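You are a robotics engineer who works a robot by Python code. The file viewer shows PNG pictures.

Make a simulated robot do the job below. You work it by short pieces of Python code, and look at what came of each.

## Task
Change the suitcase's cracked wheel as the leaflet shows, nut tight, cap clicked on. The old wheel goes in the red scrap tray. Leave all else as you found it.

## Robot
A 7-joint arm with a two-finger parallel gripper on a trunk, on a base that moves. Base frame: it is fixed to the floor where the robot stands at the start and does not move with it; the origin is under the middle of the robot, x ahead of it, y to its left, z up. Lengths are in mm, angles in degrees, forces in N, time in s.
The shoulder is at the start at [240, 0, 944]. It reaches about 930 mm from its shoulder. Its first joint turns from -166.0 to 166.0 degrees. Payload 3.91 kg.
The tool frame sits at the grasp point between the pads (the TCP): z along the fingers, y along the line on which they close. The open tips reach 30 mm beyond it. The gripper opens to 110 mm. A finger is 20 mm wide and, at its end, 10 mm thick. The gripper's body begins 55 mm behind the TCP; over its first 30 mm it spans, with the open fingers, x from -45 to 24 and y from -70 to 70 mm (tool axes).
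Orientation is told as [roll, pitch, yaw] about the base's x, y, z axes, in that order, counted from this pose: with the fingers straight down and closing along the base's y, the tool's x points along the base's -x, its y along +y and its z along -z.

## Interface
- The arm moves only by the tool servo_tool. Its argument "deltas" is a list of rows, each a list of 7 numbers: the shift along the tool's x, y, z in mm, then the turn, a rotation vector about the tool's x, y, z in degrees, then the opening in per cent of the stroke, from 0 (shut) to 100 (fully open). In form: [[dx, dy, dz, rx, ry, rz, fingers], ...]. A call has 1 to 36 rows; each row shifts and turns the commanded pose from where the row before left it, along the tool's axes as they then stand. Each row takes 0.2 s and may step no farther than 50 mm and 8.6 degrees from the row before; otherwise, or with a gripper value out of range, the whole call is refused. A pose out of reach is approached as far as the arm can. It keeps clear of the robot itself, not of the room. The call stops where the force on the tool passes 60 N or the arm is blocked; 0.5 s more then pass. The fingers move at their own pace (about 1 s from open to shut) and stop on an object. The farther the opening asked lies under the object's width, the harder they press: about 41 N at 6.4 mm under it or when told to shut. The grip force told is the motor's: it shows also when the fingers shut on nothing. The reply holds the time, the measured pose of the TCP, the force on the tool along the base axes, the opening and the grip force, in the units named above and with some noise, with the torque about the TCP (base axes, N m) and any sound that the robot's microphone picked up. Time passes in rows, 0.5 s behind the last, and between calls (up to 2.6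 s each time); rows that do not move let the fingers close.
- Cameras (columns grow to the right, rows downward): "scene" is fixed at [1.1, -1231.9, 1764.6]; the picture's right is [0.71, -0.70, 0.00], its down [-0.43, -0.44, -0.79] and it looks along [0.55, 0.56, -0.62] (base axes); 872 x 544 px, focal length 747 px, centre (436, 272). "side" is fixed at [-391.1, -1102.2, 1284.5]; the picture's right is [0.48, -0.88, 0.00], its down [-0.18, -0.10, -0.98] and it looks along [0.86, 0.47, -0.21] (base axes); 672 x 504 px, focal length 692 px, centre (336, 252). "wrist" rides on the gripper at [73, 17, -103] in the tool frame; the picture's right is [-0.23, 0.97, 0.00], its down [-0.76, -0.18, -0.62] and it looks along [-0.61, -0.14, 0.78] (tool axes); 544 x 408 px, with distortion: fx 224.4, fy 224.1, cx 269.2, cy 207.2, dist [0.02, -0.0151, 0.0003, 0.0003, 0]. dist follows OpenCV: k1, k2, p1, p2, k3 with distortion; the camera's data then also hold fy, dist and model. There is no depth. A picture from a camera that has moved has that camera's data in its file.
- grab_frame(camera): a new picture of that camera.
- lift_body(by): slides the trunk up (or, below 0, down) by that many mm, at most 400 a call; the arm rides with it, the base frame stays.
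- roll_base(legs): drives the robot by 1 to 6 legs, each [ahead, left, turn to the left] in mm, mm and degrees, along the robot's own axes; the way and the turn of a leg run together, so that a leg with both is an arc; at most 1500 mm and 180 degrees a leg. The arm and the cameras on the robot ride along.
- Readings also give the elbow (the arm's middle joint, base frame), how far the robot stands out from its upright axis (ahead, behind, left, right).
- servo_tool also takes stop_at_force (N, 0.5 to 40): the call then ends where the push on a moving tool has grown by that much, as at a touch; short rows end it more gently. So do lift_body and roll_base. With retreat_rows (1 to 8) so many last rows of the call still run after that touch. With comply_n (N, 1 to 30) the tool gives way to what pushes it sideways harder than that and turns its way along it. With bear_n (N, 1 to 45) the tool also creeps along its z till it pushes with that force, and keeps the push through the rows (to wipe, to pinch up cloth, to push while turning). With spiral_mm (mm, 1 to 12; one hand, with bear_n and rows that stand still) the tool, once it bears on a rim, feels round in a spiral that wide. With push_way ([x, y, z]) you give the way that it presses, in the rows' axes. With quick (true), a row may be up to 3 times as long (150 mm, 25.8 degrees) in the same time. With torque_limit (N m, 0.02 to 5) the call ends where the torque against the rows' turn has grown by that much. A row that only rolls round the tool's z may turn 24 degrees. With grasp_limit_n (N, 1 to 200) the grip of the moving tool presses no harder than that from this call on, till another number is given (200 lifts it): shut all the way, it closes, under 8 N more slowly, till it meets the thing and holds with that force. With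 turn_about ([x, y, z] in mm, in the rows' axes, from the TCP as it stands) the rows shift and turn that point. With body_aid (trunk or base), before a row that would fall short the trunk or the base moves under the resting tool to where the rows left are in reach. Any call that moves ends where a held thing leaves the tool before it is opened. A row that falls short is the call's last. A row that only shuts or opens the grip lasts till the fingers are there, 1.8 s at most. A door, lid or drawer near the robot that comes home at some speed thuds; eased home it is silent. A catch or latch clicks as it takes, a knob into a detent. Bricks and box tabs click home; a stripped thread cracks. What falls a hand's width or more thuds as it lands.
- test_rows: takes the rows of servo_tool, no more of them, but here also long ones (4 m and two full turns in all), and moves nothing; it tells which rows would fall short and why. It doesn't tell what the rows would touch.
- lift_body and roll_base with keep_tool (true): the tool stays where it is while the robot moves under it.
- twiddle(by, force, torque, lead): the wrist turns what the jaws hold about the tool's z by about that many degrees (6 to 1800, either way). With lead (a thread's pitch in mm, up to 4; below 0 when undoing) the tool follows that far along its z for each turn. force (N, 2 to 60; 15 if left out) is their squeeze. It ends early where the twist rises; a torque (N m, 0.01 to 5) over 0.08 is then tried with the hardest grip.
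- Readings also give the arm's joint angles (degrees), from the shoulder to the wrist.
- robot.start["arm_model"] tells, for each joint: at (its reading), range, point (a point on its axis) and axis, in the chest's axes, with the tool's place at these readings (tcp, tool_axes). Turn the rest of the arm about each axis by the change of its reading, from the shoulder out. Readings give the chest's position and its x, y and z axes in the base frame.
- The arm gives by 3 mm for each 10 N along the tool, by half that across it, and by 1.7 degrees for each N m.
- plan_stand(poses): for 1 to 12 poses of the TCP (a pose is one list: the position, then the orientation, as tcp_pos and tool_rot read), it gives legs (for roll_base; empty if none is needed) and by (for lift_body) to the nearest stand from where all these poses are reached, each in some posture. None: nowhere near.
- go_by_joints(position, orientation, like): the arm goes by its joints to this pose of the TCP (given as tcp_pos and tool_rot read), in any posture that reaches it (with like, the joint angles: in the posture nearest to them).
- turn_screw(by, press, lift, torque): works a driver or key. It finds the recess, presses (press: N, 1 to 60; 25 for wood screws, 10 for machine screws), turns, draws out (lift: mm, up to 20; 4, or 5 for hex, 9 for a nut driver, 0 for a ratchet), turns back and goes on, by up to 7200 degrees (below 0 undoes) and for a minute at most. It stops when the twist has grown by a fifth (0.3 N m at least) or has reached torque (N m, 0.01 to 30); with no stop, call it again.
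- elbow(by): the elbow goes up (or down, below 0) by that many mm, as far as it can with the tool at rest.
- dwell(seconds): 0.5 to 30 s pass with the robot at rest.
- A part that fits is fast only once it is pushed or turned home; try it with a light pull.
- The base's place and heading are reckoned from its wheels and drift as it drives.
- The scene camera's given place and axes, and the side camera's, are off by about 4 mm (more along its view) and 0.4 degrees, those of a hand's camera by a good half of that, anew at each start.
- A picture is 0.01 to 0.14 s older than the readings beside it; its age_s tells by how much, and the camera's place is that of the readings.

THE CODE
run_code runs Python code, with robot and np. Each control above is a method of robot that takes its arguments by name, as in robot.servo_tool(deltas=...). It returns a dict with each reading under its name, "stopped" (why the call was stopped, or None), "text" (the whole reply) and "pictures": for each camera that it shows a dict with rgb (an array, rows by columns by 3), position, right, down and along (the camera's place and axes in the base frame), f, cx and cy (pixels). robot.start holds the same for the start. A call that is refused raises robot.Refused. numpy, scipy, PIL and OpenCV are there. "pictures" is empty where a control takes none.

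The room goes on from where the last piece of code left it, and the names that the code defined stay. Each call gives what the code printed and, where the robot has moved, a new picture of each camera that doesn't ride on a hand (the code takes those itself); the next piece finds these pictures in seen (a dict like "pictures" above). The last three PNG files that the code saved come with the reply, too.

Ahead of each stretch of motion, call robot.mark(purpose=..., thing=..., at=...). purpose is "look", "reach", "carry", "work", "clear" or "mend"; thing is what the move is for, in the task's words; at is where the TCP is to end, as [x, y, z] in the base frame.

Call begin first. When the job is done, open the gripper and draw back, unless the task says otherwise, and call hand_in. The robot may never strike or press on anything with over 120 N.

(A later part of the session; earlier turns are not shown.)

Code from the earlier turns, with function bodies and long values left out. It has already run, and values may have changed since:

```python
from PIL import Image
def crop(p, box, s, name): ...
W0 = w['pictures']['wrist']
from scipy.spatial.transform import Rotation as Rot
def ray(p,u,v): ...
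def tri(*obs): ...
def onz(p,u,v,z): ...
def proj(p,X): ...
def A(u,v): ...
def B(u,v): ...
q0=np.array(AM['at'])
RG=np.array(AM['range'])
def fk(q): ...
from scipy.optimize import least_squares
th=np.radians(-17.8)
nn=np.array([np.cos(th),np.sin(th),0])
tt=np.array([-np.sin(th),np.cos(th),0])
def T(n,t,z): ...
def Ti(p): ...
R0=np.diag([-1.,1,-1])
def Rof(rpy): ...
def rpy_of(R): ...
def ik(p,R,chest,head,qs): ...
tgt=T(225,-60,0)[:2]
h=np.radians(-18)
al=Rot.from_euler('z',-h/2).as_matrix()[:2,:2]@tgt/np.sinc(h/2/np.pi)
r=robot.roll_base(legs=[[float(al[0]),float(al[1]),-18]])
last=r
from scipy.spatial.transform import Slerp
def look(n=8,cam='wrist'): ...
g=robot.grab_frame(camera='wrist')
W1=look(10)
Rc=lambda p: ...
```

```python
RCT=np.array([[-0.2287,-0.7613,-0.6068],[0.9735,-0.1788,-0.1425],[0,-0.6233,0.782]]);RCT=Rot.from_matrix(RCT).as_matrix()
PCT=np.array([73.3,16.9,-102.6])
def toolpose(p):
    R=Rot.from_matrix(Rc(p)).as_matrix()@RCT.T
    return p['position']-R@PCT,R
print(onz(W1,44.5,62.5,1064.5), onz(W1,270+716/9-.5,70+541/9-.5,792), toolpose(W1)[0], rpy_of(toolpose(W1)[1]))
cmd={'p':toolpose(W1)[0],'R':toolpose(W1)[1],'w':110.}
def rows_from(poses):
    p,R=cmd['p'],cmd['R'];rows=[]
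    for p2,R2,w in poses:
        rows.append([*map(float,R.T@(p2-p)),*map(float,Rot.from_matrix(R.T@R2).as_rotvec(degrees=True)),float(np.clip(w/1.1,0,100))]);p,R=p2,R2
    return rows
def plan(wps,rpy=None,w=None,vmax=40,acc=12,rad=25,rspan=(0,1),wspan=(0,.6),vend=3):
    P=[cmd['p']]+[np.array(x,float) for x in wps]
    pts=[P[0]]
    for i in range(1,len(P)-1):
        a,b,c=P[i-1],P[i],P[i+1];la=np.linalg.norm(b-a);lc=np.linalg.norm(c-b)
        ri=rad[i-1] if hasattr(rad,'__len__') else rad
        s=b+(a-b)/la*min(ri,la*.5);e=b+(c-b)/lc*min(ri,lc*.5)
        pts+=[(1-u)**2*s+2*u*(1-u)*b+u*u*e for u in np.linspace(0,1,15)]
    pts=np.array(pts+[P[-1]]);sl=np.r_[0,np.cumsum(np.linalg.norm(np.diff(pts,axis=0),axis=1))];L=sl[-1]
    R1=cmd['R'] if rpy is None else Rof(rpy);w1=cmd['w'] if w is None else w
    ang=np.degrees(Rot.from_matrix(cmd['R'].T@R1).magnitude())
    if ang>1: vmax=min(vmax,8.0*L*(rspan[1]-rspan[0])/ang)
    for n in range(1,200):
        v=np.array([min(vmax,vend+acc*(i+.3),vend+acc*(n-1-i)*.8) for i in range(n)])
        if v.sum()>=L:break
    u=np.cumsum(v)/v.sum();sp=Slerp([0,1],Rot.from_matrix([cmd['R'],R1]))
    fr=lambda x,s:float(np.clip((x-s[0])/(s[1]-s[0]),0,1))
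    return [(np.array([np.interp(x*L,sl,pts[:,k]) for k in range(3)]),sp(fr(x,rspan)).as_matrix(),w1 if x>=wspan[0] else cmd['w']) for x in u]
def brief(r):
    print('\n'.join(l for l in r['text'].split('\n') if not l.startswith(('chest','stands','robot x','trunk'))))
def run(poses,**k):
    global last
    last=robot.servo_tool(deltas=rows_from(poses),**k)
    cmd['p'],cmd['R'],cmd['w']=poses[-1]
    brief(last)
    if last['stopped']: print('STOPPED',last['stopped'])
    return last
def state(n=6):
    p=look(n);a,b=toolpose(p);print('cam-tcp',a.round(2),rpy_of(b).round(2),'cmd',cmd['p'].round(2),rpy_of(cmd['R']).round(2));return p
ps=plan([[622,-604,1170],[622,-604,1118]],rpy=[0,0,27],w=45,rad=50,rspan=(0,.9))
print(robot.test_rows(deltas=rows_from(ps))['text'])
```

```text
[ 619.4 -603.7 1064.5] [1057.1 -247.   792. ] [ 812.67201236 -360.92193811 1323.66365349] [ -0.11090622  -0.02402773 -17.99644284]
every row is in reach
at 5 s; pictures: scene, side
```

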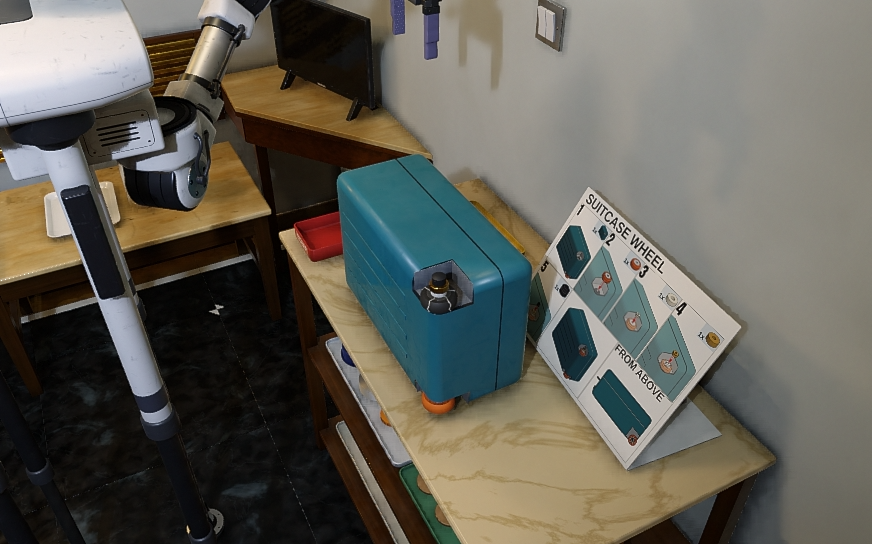

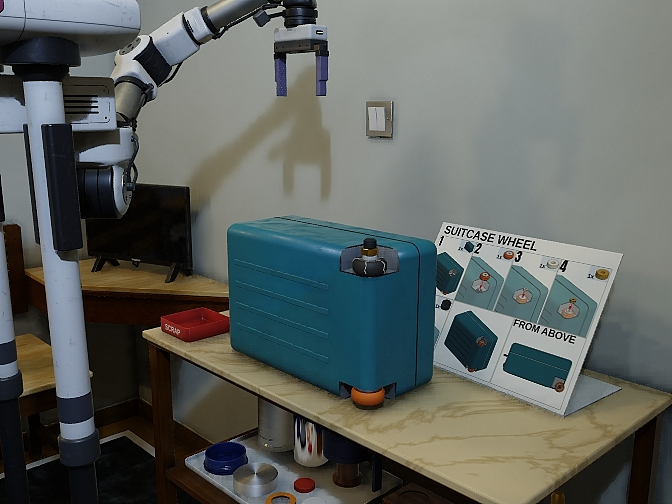

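```python
robot.mark(purpose='reach',thing='cap',at=[622,-604,1085])
run(ps)
W2=state()
SC2=look(6,'scene');SD2=look(6,'side')
crop(W2,(150,40,390,280),4.5,'a.png')
crop(SD2,(320,160,420,290),8,'b.png')
crop(SC2,(390,200,490,330),8,'c.png')
```

```text
time: 8.3
tcp_pos: [622.1, -603.3, 1119.8]
tool_rot: [0.3, -0.1, 26.9]
contact_force: [0.1, 0.2, 0.6]
wrist_torque: [0.02, 0.03, 0.02]
width: 44.6
grip_force: 0.0
joint angles: [-11.1, 109.7, 77.4, 105.5, 67.4, 96.5, 37.0]
elbow: [747.2, -272.7, 1269.7]
joints allow a turn about the tool's z of: [140.0, -210.0]
cam-tcp [ 621.24 -603.29 1119.42] [ 0.35 -0.1  27.05] cmd [ 622. -604. 1118.] [ 0.  0. 27.]
at 8 s; pictures: scene, side, a.png, b.png, c.png
```

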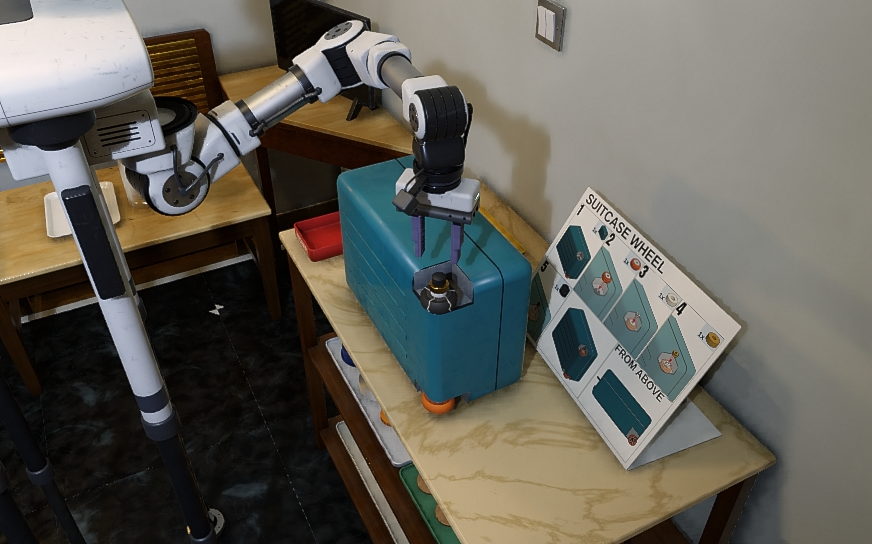

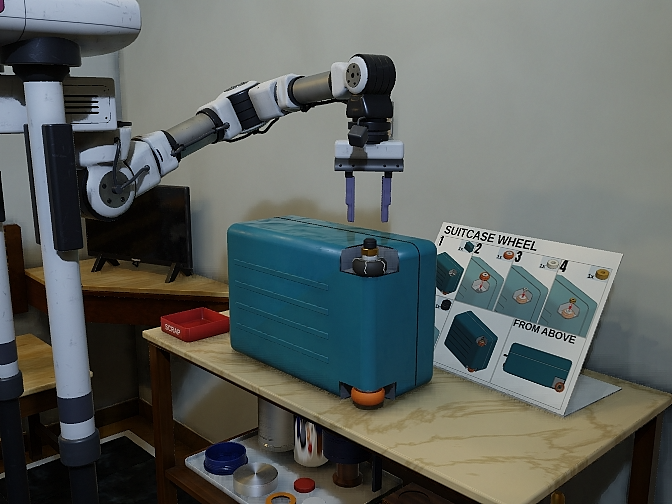

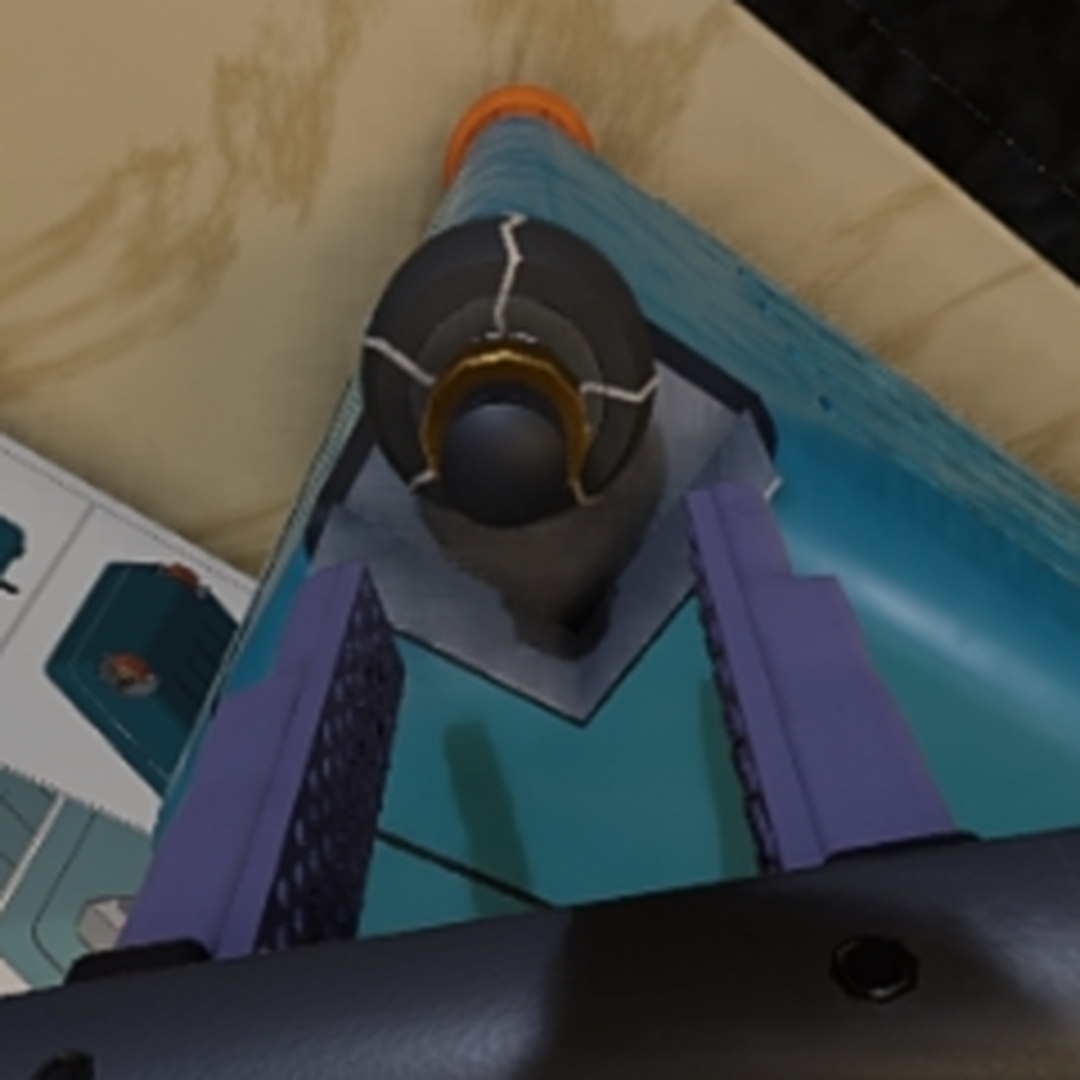

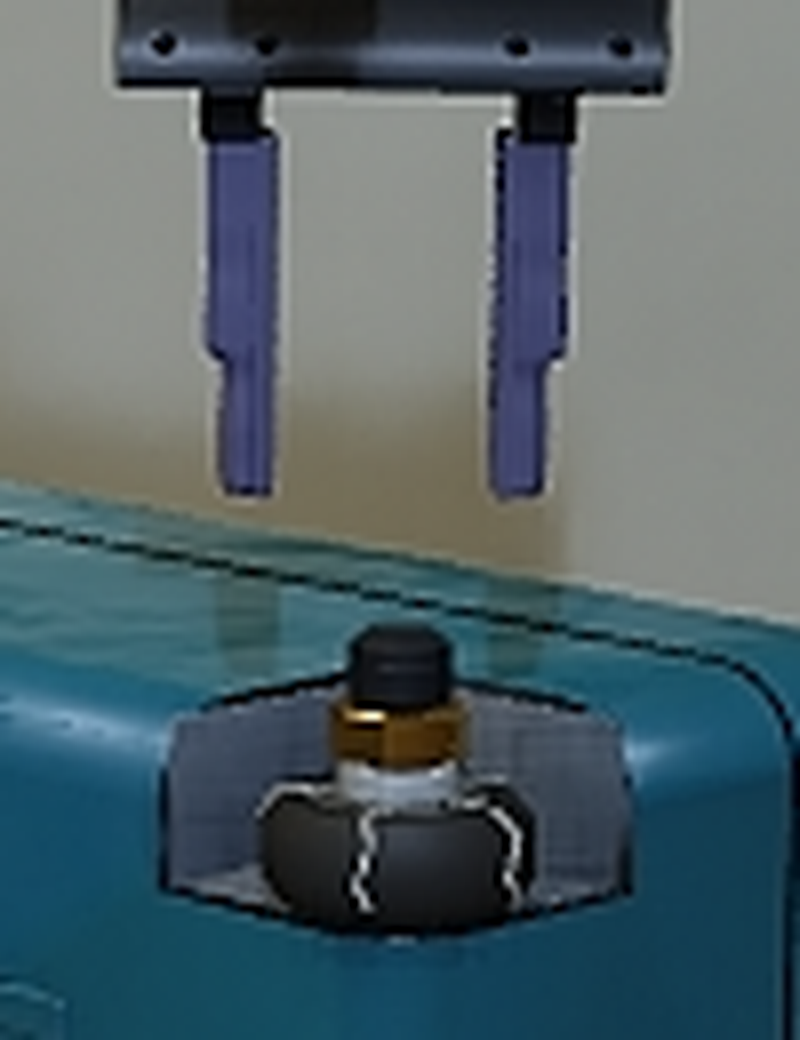

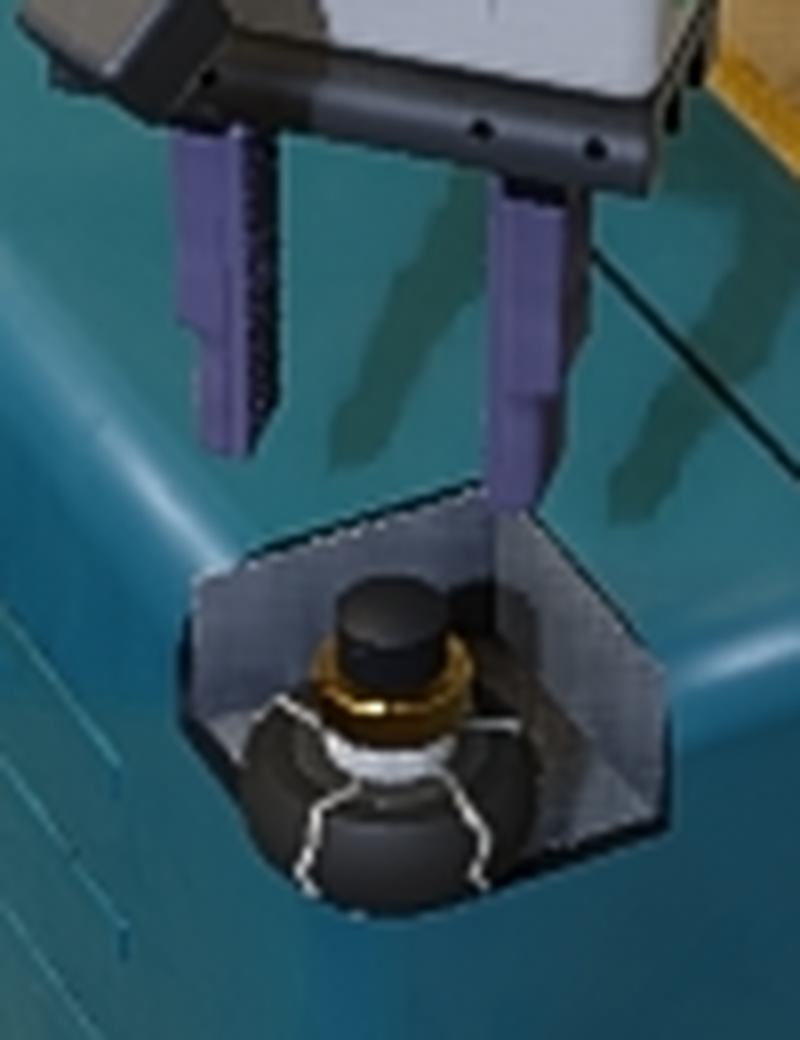

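```python
from PIL import ImageDraw
def zoom(p,box,s,pts=(),lines=(),gamma=0.7,grid=0):
    im=Image.fromarray((255*(p['rgb']/255.)**gamma).astype(np.uint8)).crop(box)
    im=im.resize((int(im.width*s),int(im.height*s)),Image.BICUBIC);d=ImageDraw.Draw(im)
    f=lambda q:((q[0]+.5-box[0])*s,(q[1]+.5-box[1])*s)
    for q in pts:
        x,y=f(q);d.ellipse((x-2,y-2,x+2,y+2),fill='red')
    for l in lines: d.line([f(q) for q in l],fill='lime',width=1)
    return im
def side_by(ims,name):
    W=sum(i.width for i in ims);H=max(i.height for i in ims);o=Image.new('RGB',(W,H));x=0
    for i in ims:o.paste(i,(x,0));x+=i.width
    o.save(name)
def fcorn(p,w):
    a,R=toolpose(p)
    return np.array([a+R@np.array([x,y*w/2,30]) for y in(-1,1) for x in (10,-10)])
u1=proj(W1,fcorn(W1,110));u2=proj(W2,fcorn(W2,44.6));print(u1,u2)
side_by([zoom(W1,(160,160,210,220),12,u1),zoom(W1,(340,120,390,180),12,u1)],'a.png')
side_by([zoom(W2,(205,150,255,210),12,u2),zoom(W2,(285,135,335,195),12,u2)],'b.png')
side_by([zoom(SD2,(340,200,400,280),10,proj(SD2,fcorn(W2,44.6))),zoom(SC2,(408,240,468,320),10,proj(SC2,fcorn(W2,44.6)))],'c.png')
```

```text
[[187.24419195 175.34240106]
 [199.5993808  198.48998563]
 [354.21377957 139.27093195]
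 [354.13854782 167.85458763]] [[233.17747024 165.50462536]
 [242.3561874  190.04928486]
 [300.58023687 150.94442406]
 [304.77180576 177.67613904]]
at 8 s; pictures: a.png, b.png, c.png
```

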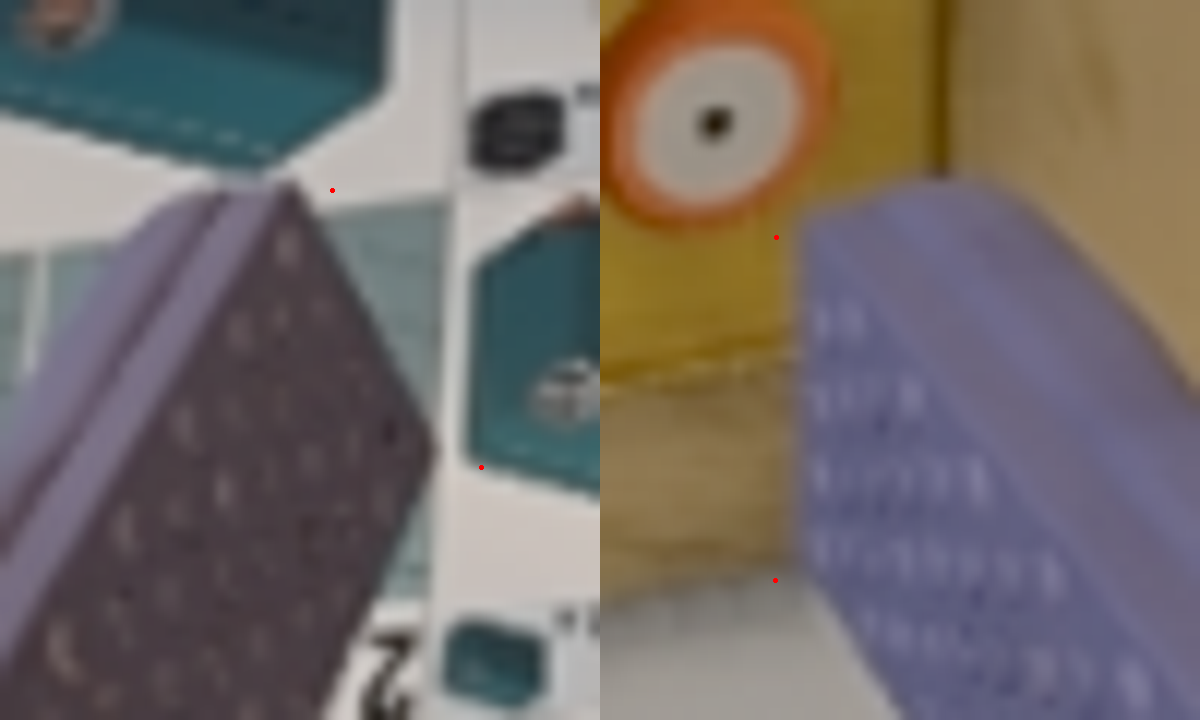

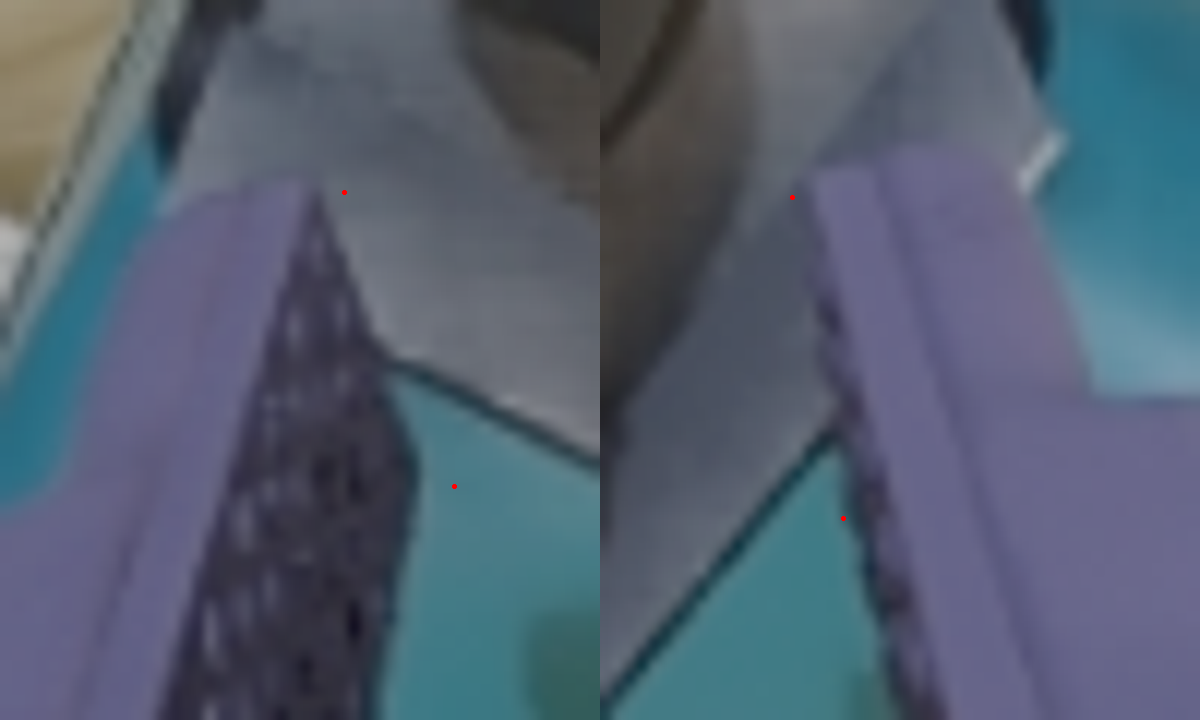

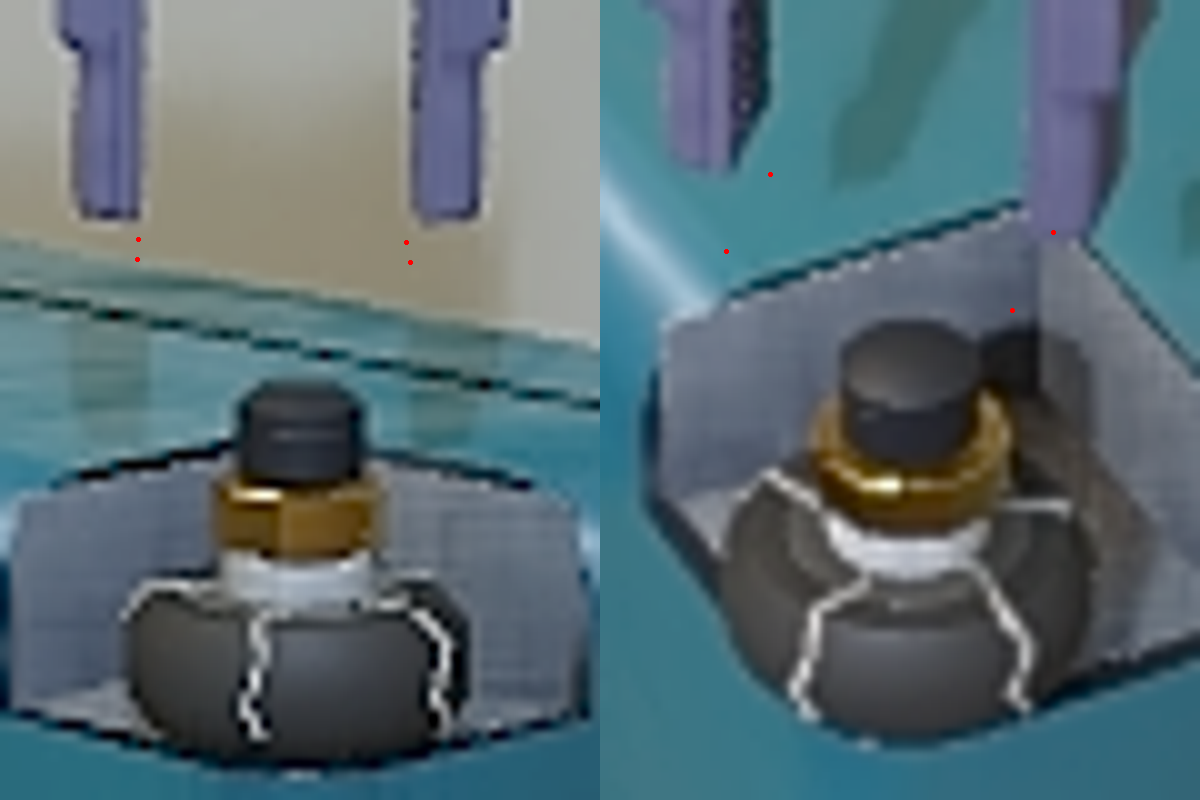

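```python
def px(box,s,x,y): return np.array([box[0]+x/s-.5,box[1]+y/s-.5])
obsF=[(110,10,-1,px((160,160),12,293,180)),(110,-10,-1,px((160,160),12,440,448)),(110,10,1,px((340,120),12,203,215)),(110,-10,1,px((340,120),12,200,565)),
      (44.8,10,-1,px((205,150),12,318,175)),(44.8,-10,-1,px((205,150),12,421,463)),(44.8,10,1,px((285,135),12,203,174))]
def camtool(x):
    R=RCT@Rot.from_rotvec(x[3:6],degrees=True).as_matrix();c=dict(W2);c.update(position=PCT+x[:3],right=R[:,0],down=R[:,1],along=R[:,2]);return c
def resF(x):
    c=camtool(x)
    return np.r_[np.concatenate([(proj(c,[a,s*(w/2+x[6]),30])[0]-u)/.35 for w,a,s,u in obsF]),x[:3]/2,x[3:6]/.25,x[6]/.7]
f=least_squares(resF,np.zeros(7));CAL=f.x;print(CAL.round(2),f.fun.round(1),np.sqrt(np.diag(np.linalg.inv(f.jac.T@f.jac))).round(2))
def fixw(p,x=None):
    a,R=toolpose(p);c=camtool(CAL if x is None else x);o=dict(p)
    o.update(position=a+R@c['position'],right=R@c['right'],down=R@c['down'],along=R@c['along']);return o
def fixs(p):
    o=dict(p)
    if p['rgb'].shape[1]==872:o['cx']+=.7;o['cy']-=7.5
    else:o['cx']+=.3;o['cy']-=3.9
    return o
print('cap top',tri((fixw(W2),*px((150,40),4.5,504,465)),(fixs(SD2),*px((340,200),10,301,397)),(fixs(SC2),*px((408,240),10,310,362))))
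print('wheel mid',tri((fixw(W2),*px((150,40),4.5,509,370)),(fixs(SD2),*px((340,200),10,298,672)),(fixs(SC2),*px((408,240),10,308,598))))
def circ(c,z,d,n=48): return np.array([[c[0]+d/2*np.cos(a),c[1]+d/2*np.sin(a),z] for a in np.linspace(0,2*np.pi,n)])
ax=tri((fixw(W2),*px((150,40),4.5,504,465)),(fixs(SD2),*px((340,200),10,301,397)),(fixs(SC2),*px((408,240),10,310,362)))[0]
z=ax[2]
cs=[circ(ax,z-1,21),circ(ax,z-15,21),circ(ax,z-15,29),circ(ax,z-25,29),circ(ax,z-33,25),circ(ax,z-46,57)]
ov=lambda p,box,s,cs,**k:zoom(p,box,s,lines=[proj(p,c) for c in cs],**k)
ov(fixw(W2),(220,80,310,170),12,cs).save('a.png')
side_by([ov(fixs(SD2),(345,230,395,285),12,cs),ov(fixs(SC2),(415,265,465,320),12,cs)],'b.png')
zoom(W2,(220,80,310,170),12).save('c.png')
```

```text
[-1.64  0.07  1.78 -0.18  0.09 -0.28  0.75] [ 0.  -2.2  1.3  1.4 -0.4 -0.5 -0.9 -0.2 -1.5 -0.4  0.8  2.6  0.9 -0.3
 -0.8  0.   0.9 -0.7  0.4 -1.1  1.1] [0.59 0.6  0.67 0.23 0.21 0.11 0.2 ]
cap top (array([ 616.5, -610.2, 1059.4]), [0.4, 0.4, 0.5])
wheel mid (array([ 616.1, -610.3, 1012.9]), [0.4, 0.3, 0.5])
at 8 s; pictures: a.png, b.png, c.png
```

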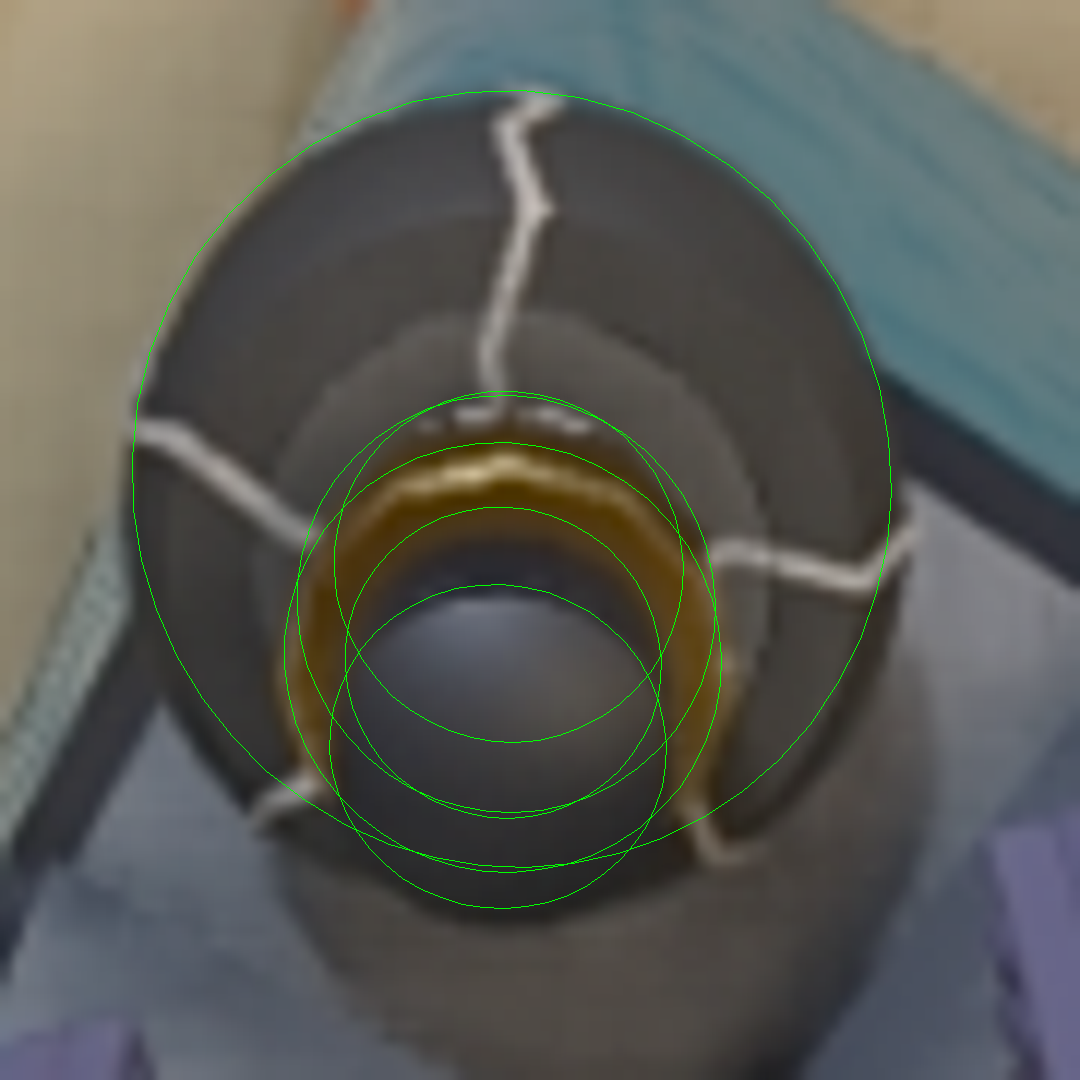

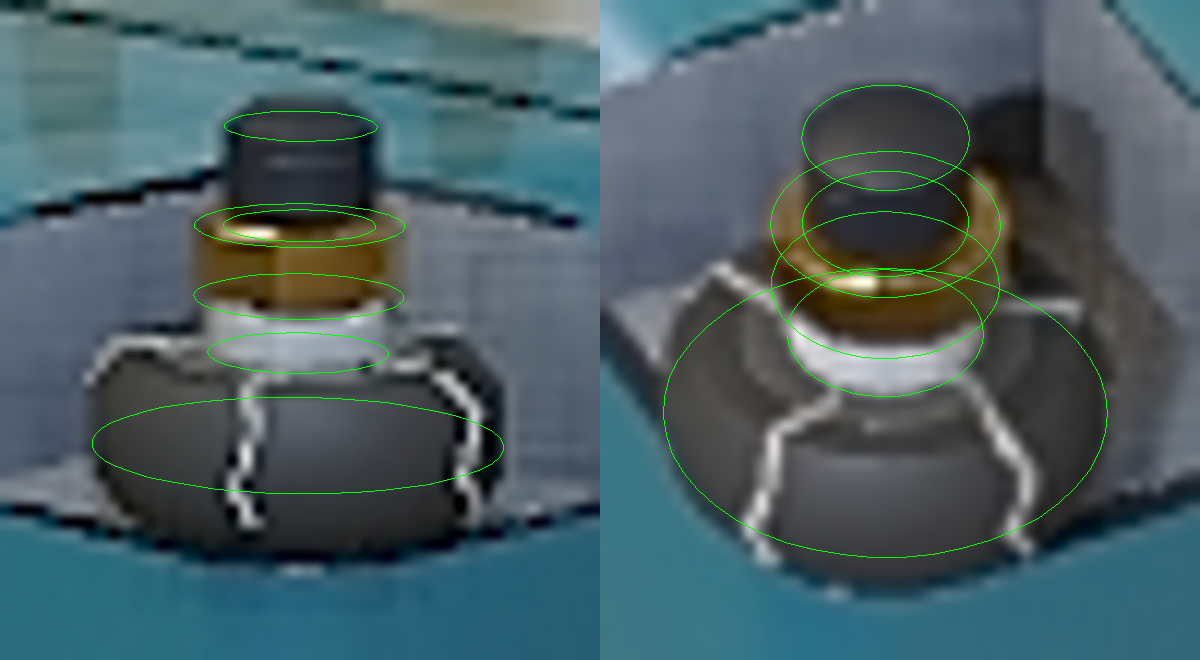

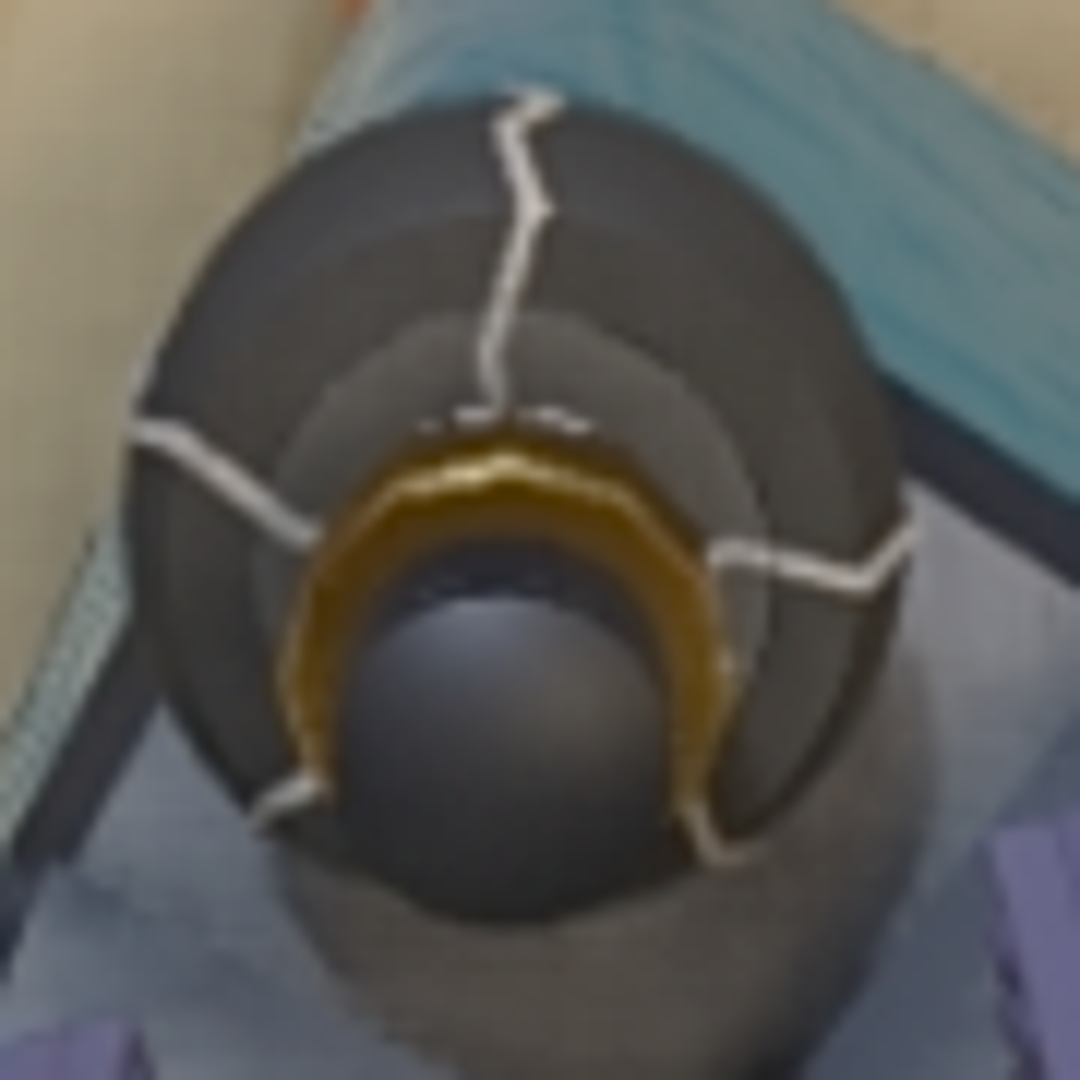

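```python
def sync(p=None):
    p=p or look(1);cmd['p'],cmd['R']=toolpose(p)
AXL=np.array([616.5,-609.8])
sync(W2)
robot.mark(purpose='reach',thing='cap',at=[616.5,-609.8,1078.5])
run(plan([[*AXL,1098],[*AXL,1078.5]],rpy=[0,0,27],w=32,rad=8,acc=8))
W3=state();SC3=look(6,'scene');SD3=look(6,'side')
def stack(c): return [circ(c,1059,21),circ(c,1046,21),circ(c,1045,29.5),circ(c,1026.5,37),circ(c,1014,58)]
def views(W,SC,SD,cs,wbox=(215,85,325,205),s=9):
    ov(fixw(W),wbox,s,cs).save('a.png')
    side_by([ov(fixs(SD),(340,210,400,285),10,[]),ov(fixs(SC),(410,245,470,320),10,[])],'b.png')
views(W3,SC3,SD3,stack(AXL))
```

```text
time: 9.6
tcp_pos: [615.9, -609.5, 1078.7]
tool_rot: [-0.3, 0.2, 27.0]
contact_force: [-0.7, -0.2, 0.8]
wrist_torque: [0.01, 0.0, 0.0]
width: 31.5
grip_force: 0.1
joint angles: [-10.4, 107.0, 81.1, 108.3, 71.2, 92.5, 35.2]
elbow: [752.4, -275.1, 1253.6]
joints allow a turn about the tool's z of: [140.0, -210.0]
cam-tcp [ 617.   -608.22 1078.73] [-0.33  0.21 27.05] cmd [ 616.5 -609.8 1078.5] [ 0.  0. 27.]
at 10 s; pictures: scene, side, a.png, b.png
```

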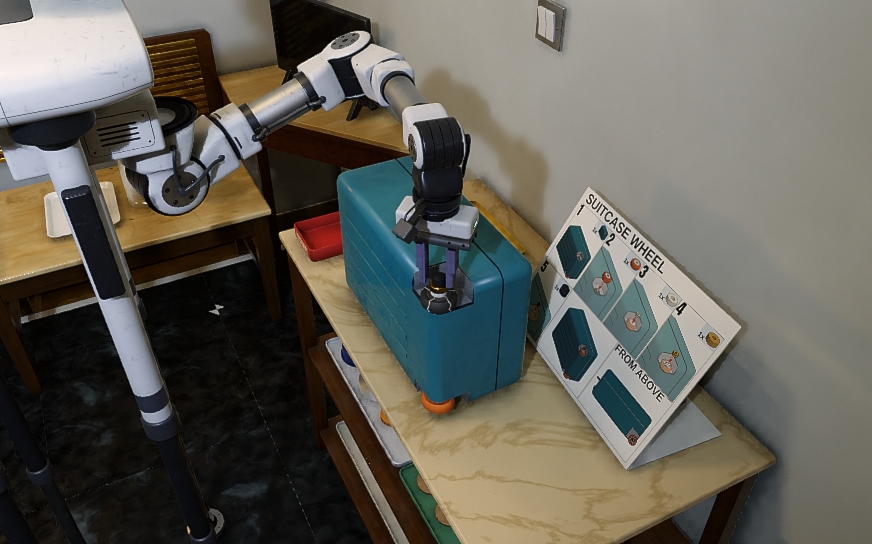

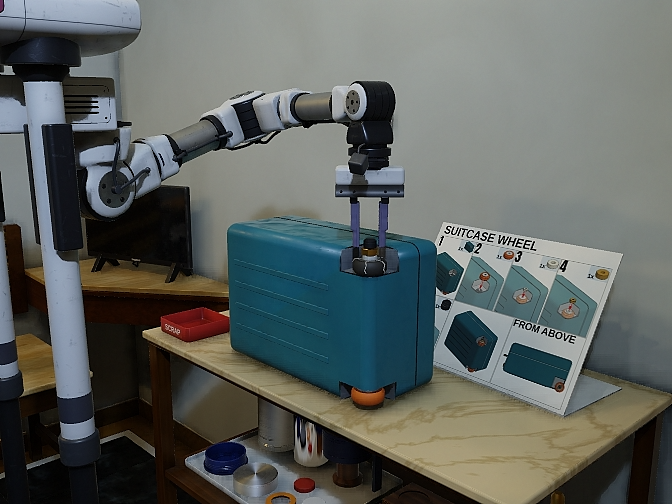

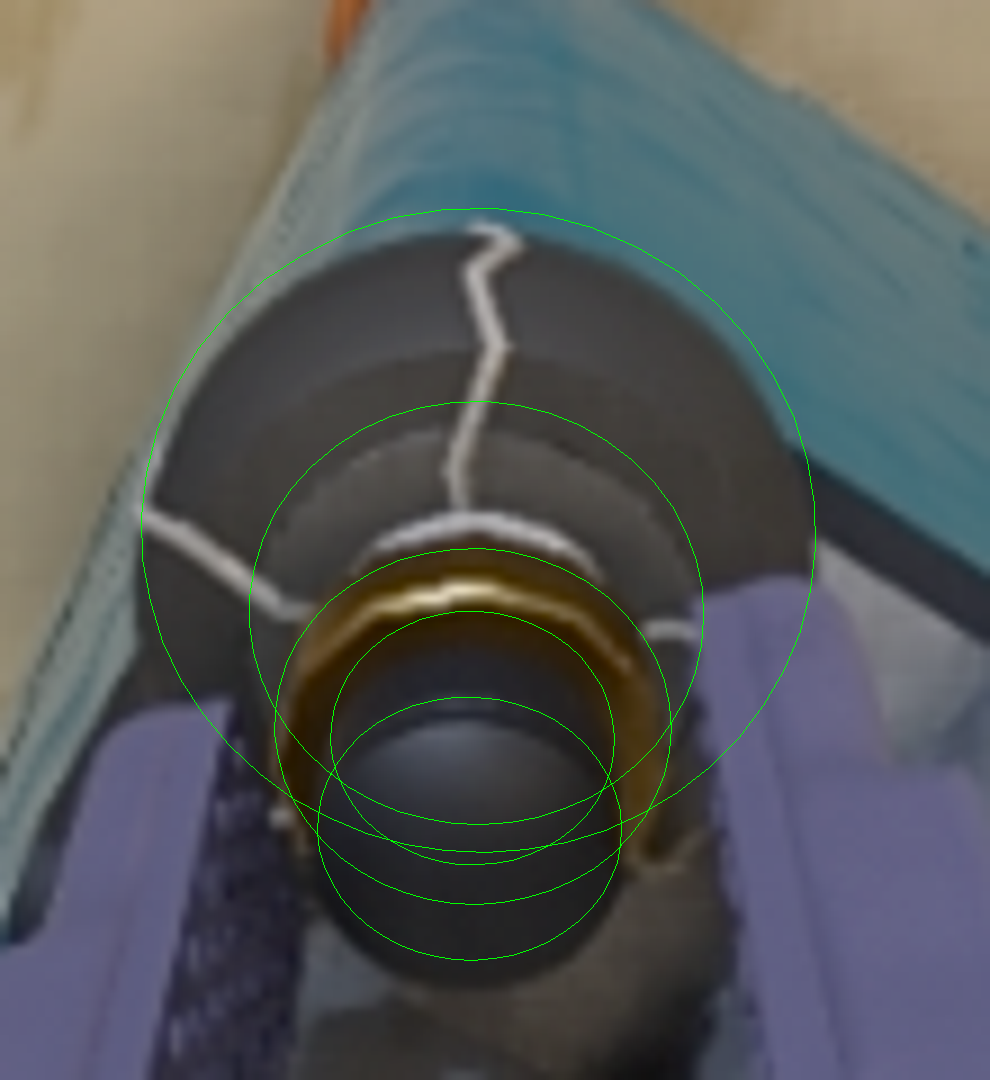

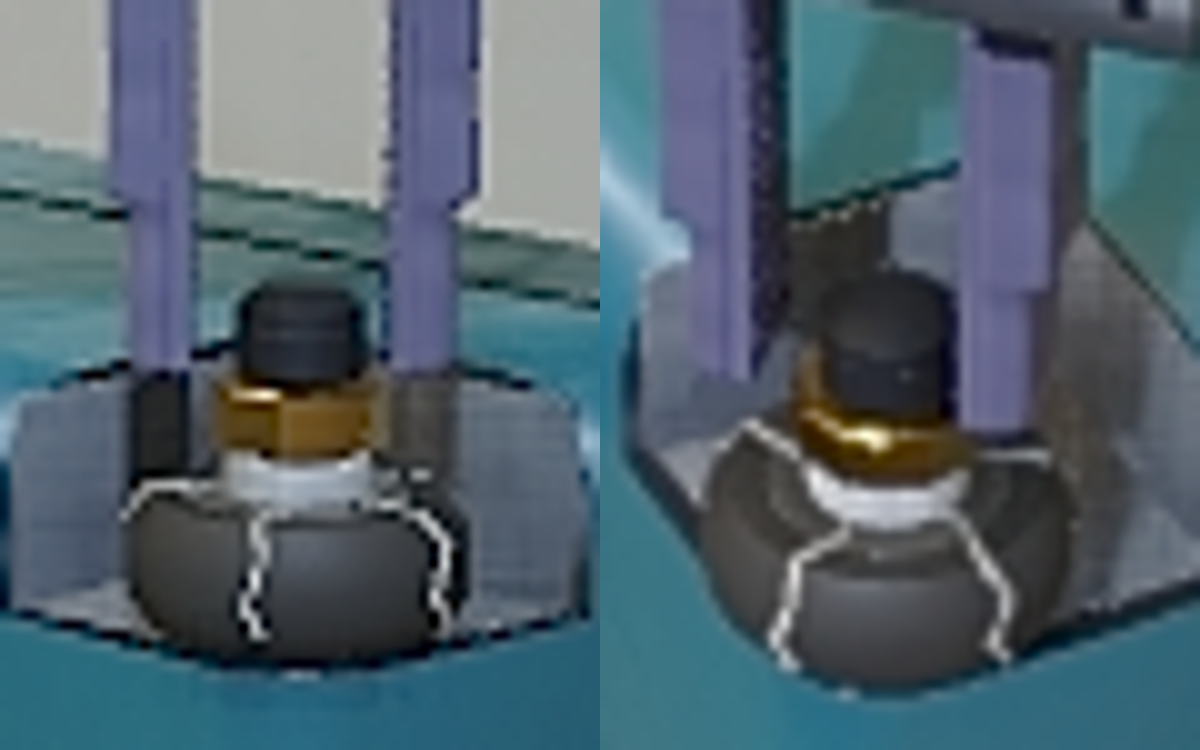

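```python
sync(W3)
def step(dx=0,dy=0,dz=0,w=None,n=1,hold=0,rpy=None):
    p=cmd['p'];R=cmd['R'];w=cmd['w'] if w is None else w;R1=R if rpy is None else Rof(rpy)
    o=[(p+R@np.array([dx,dy,dz])*(i+1)/n,R1,w) for i in range(n)]
    return o+[o[-1]]*hold
run(step(-0.6,-1.4,0.5,w=0,hold=4))
W4=state();SC4=look(6,'scene');SD4=look(6,'side')
views(W4,SC4,SD4,stack([618,-609.2]))
```

```text
time: 10.7
tcp_pos: [617.7, -610.1, 1077.8]
tool_rot: [-0.2, 0.2, 27.0]
contact_force: [-1.0, 1.4, 0.7]
mean force: [-0.37, 0.94, 0.32]
wrist_torque: [0.07, 0.03, -0.01]
width: 20.8
grip_force: 41.2
joint angles: [-10.3, 106.9, 81.3, 108.0, 71.4, 92.5, 35.5]
elbow: [757.5, -277.4, 1254.3]
joints allow a turn about the tool's z of: [140.0, -210.0]
cam-tcp [ 617.92 -609.67 1077.1 ] [-0.26  0.22 27.07] cmd [ 618.17 -609.19 1078.23] [-0.33  0.21 27.05]
at 11 s; pictures: scene, side, a.png, b.png
```

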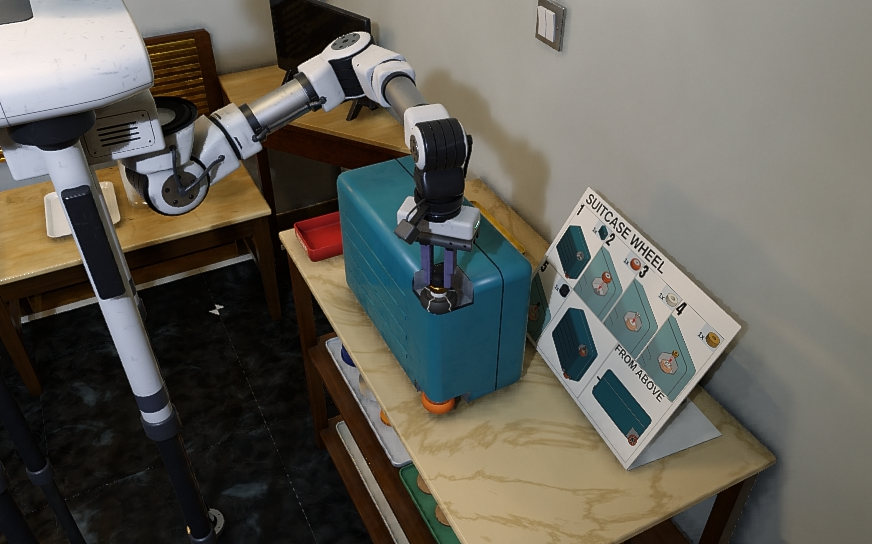

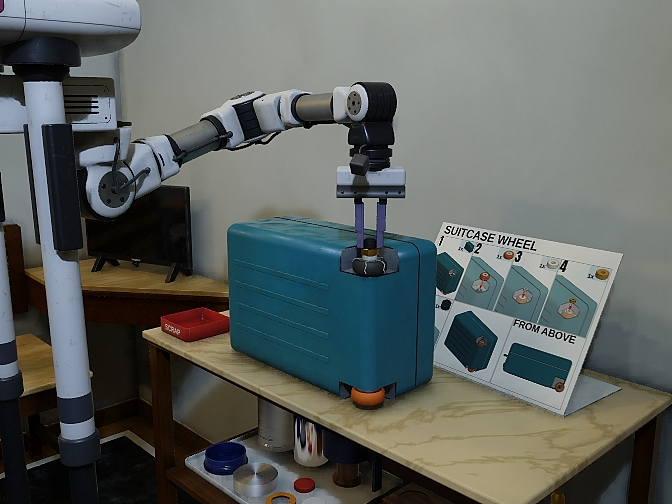

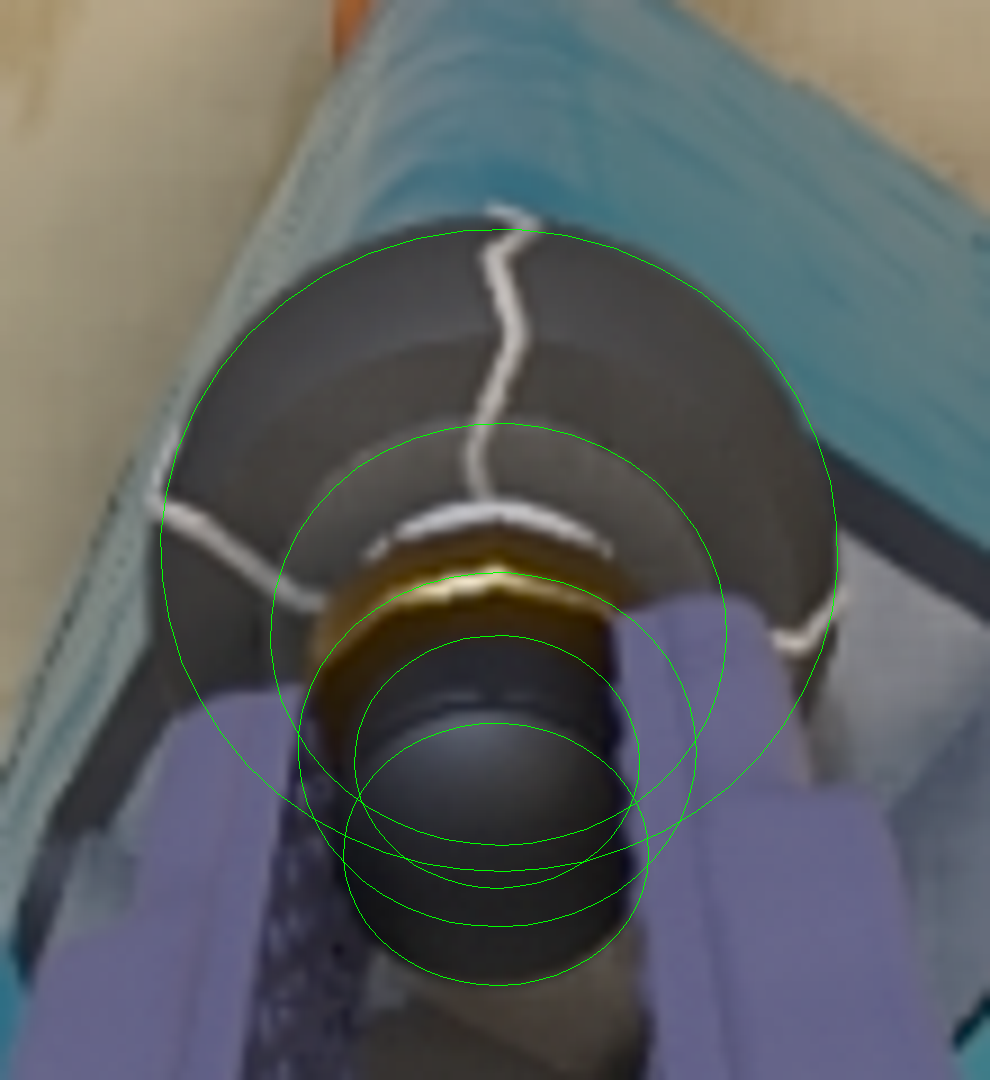

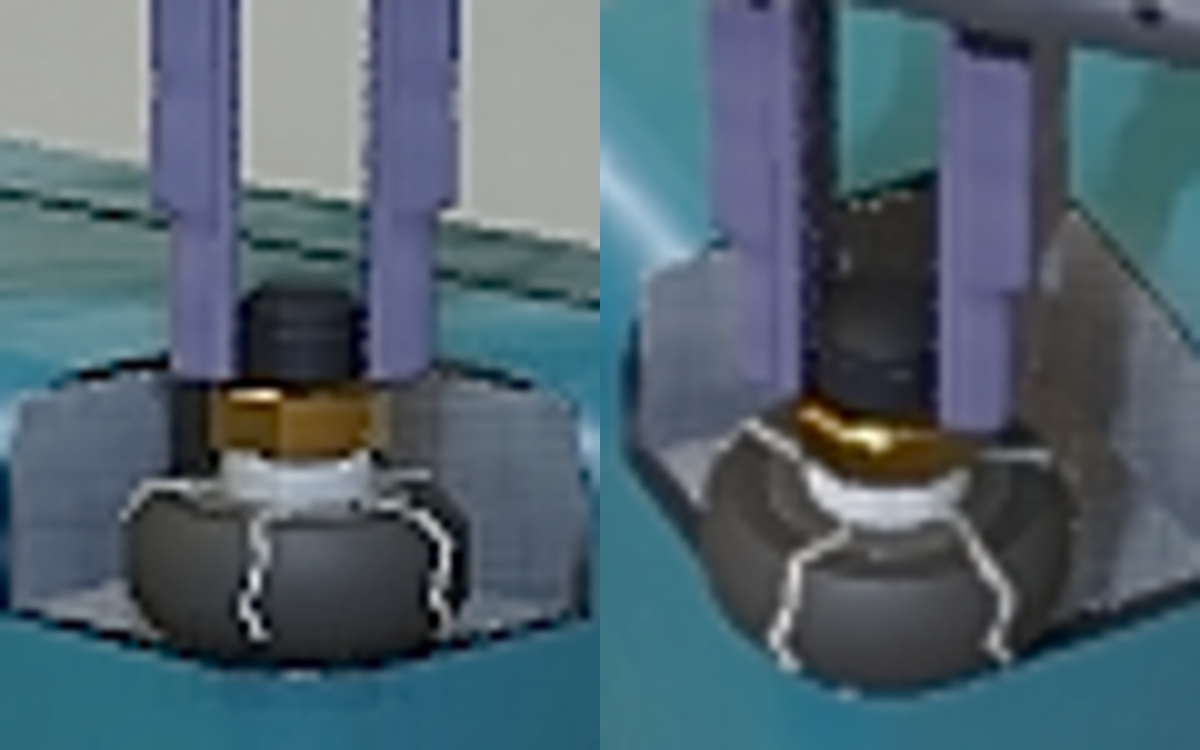

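```python
cmd['p']=np.array([617.8,-610.2,1077.9]);cmd['R']=Rof([-.2,.15,27.05])
CAPGRIP=(cmd['p'].copy(),cmd['R'].copy())
robot.mark(purpose='work',thing='cap',at=[617.8,-610.2,1100])
p=cmd['p']
run([(p+[0,0,z],Rof([-.2,.15,27.05]),0) for z in (1.5,3.5,6,9,13,18,22)])
W5=state();SC5=look(6,'scene');SD5=look(6,'side')
views(W5,SC5,SD5,[])
```

```text
time: 12.4
tcp_pos: [616.6, -611.1, 1098.3]
tool_rot: [-0.3, 0.2, 27.0]
contact_force: [0.4, 0.3, -0.1]
wrist_torque: [-0.03, 0.01, -0.02]
width: 20.8
grip_force: 41.2
joint angles: [-10.2, 108.4, 79.3, 106.5, 69.5, 94.2, 36.0]
elbow: [752.4, -278.6, 1261.2]
joints allow a turn about the tool's z of: [140.0, -210.0]
heard: pop
cam-tcp [ 618.93 -610.2  1100.65] [-0.36  0.13 27.13] cmd [ 617.8 -610.2 1099.9] [-0.2   0.15 27.05]
at 12 s; pictures: scene, side, a.png, b.png
```

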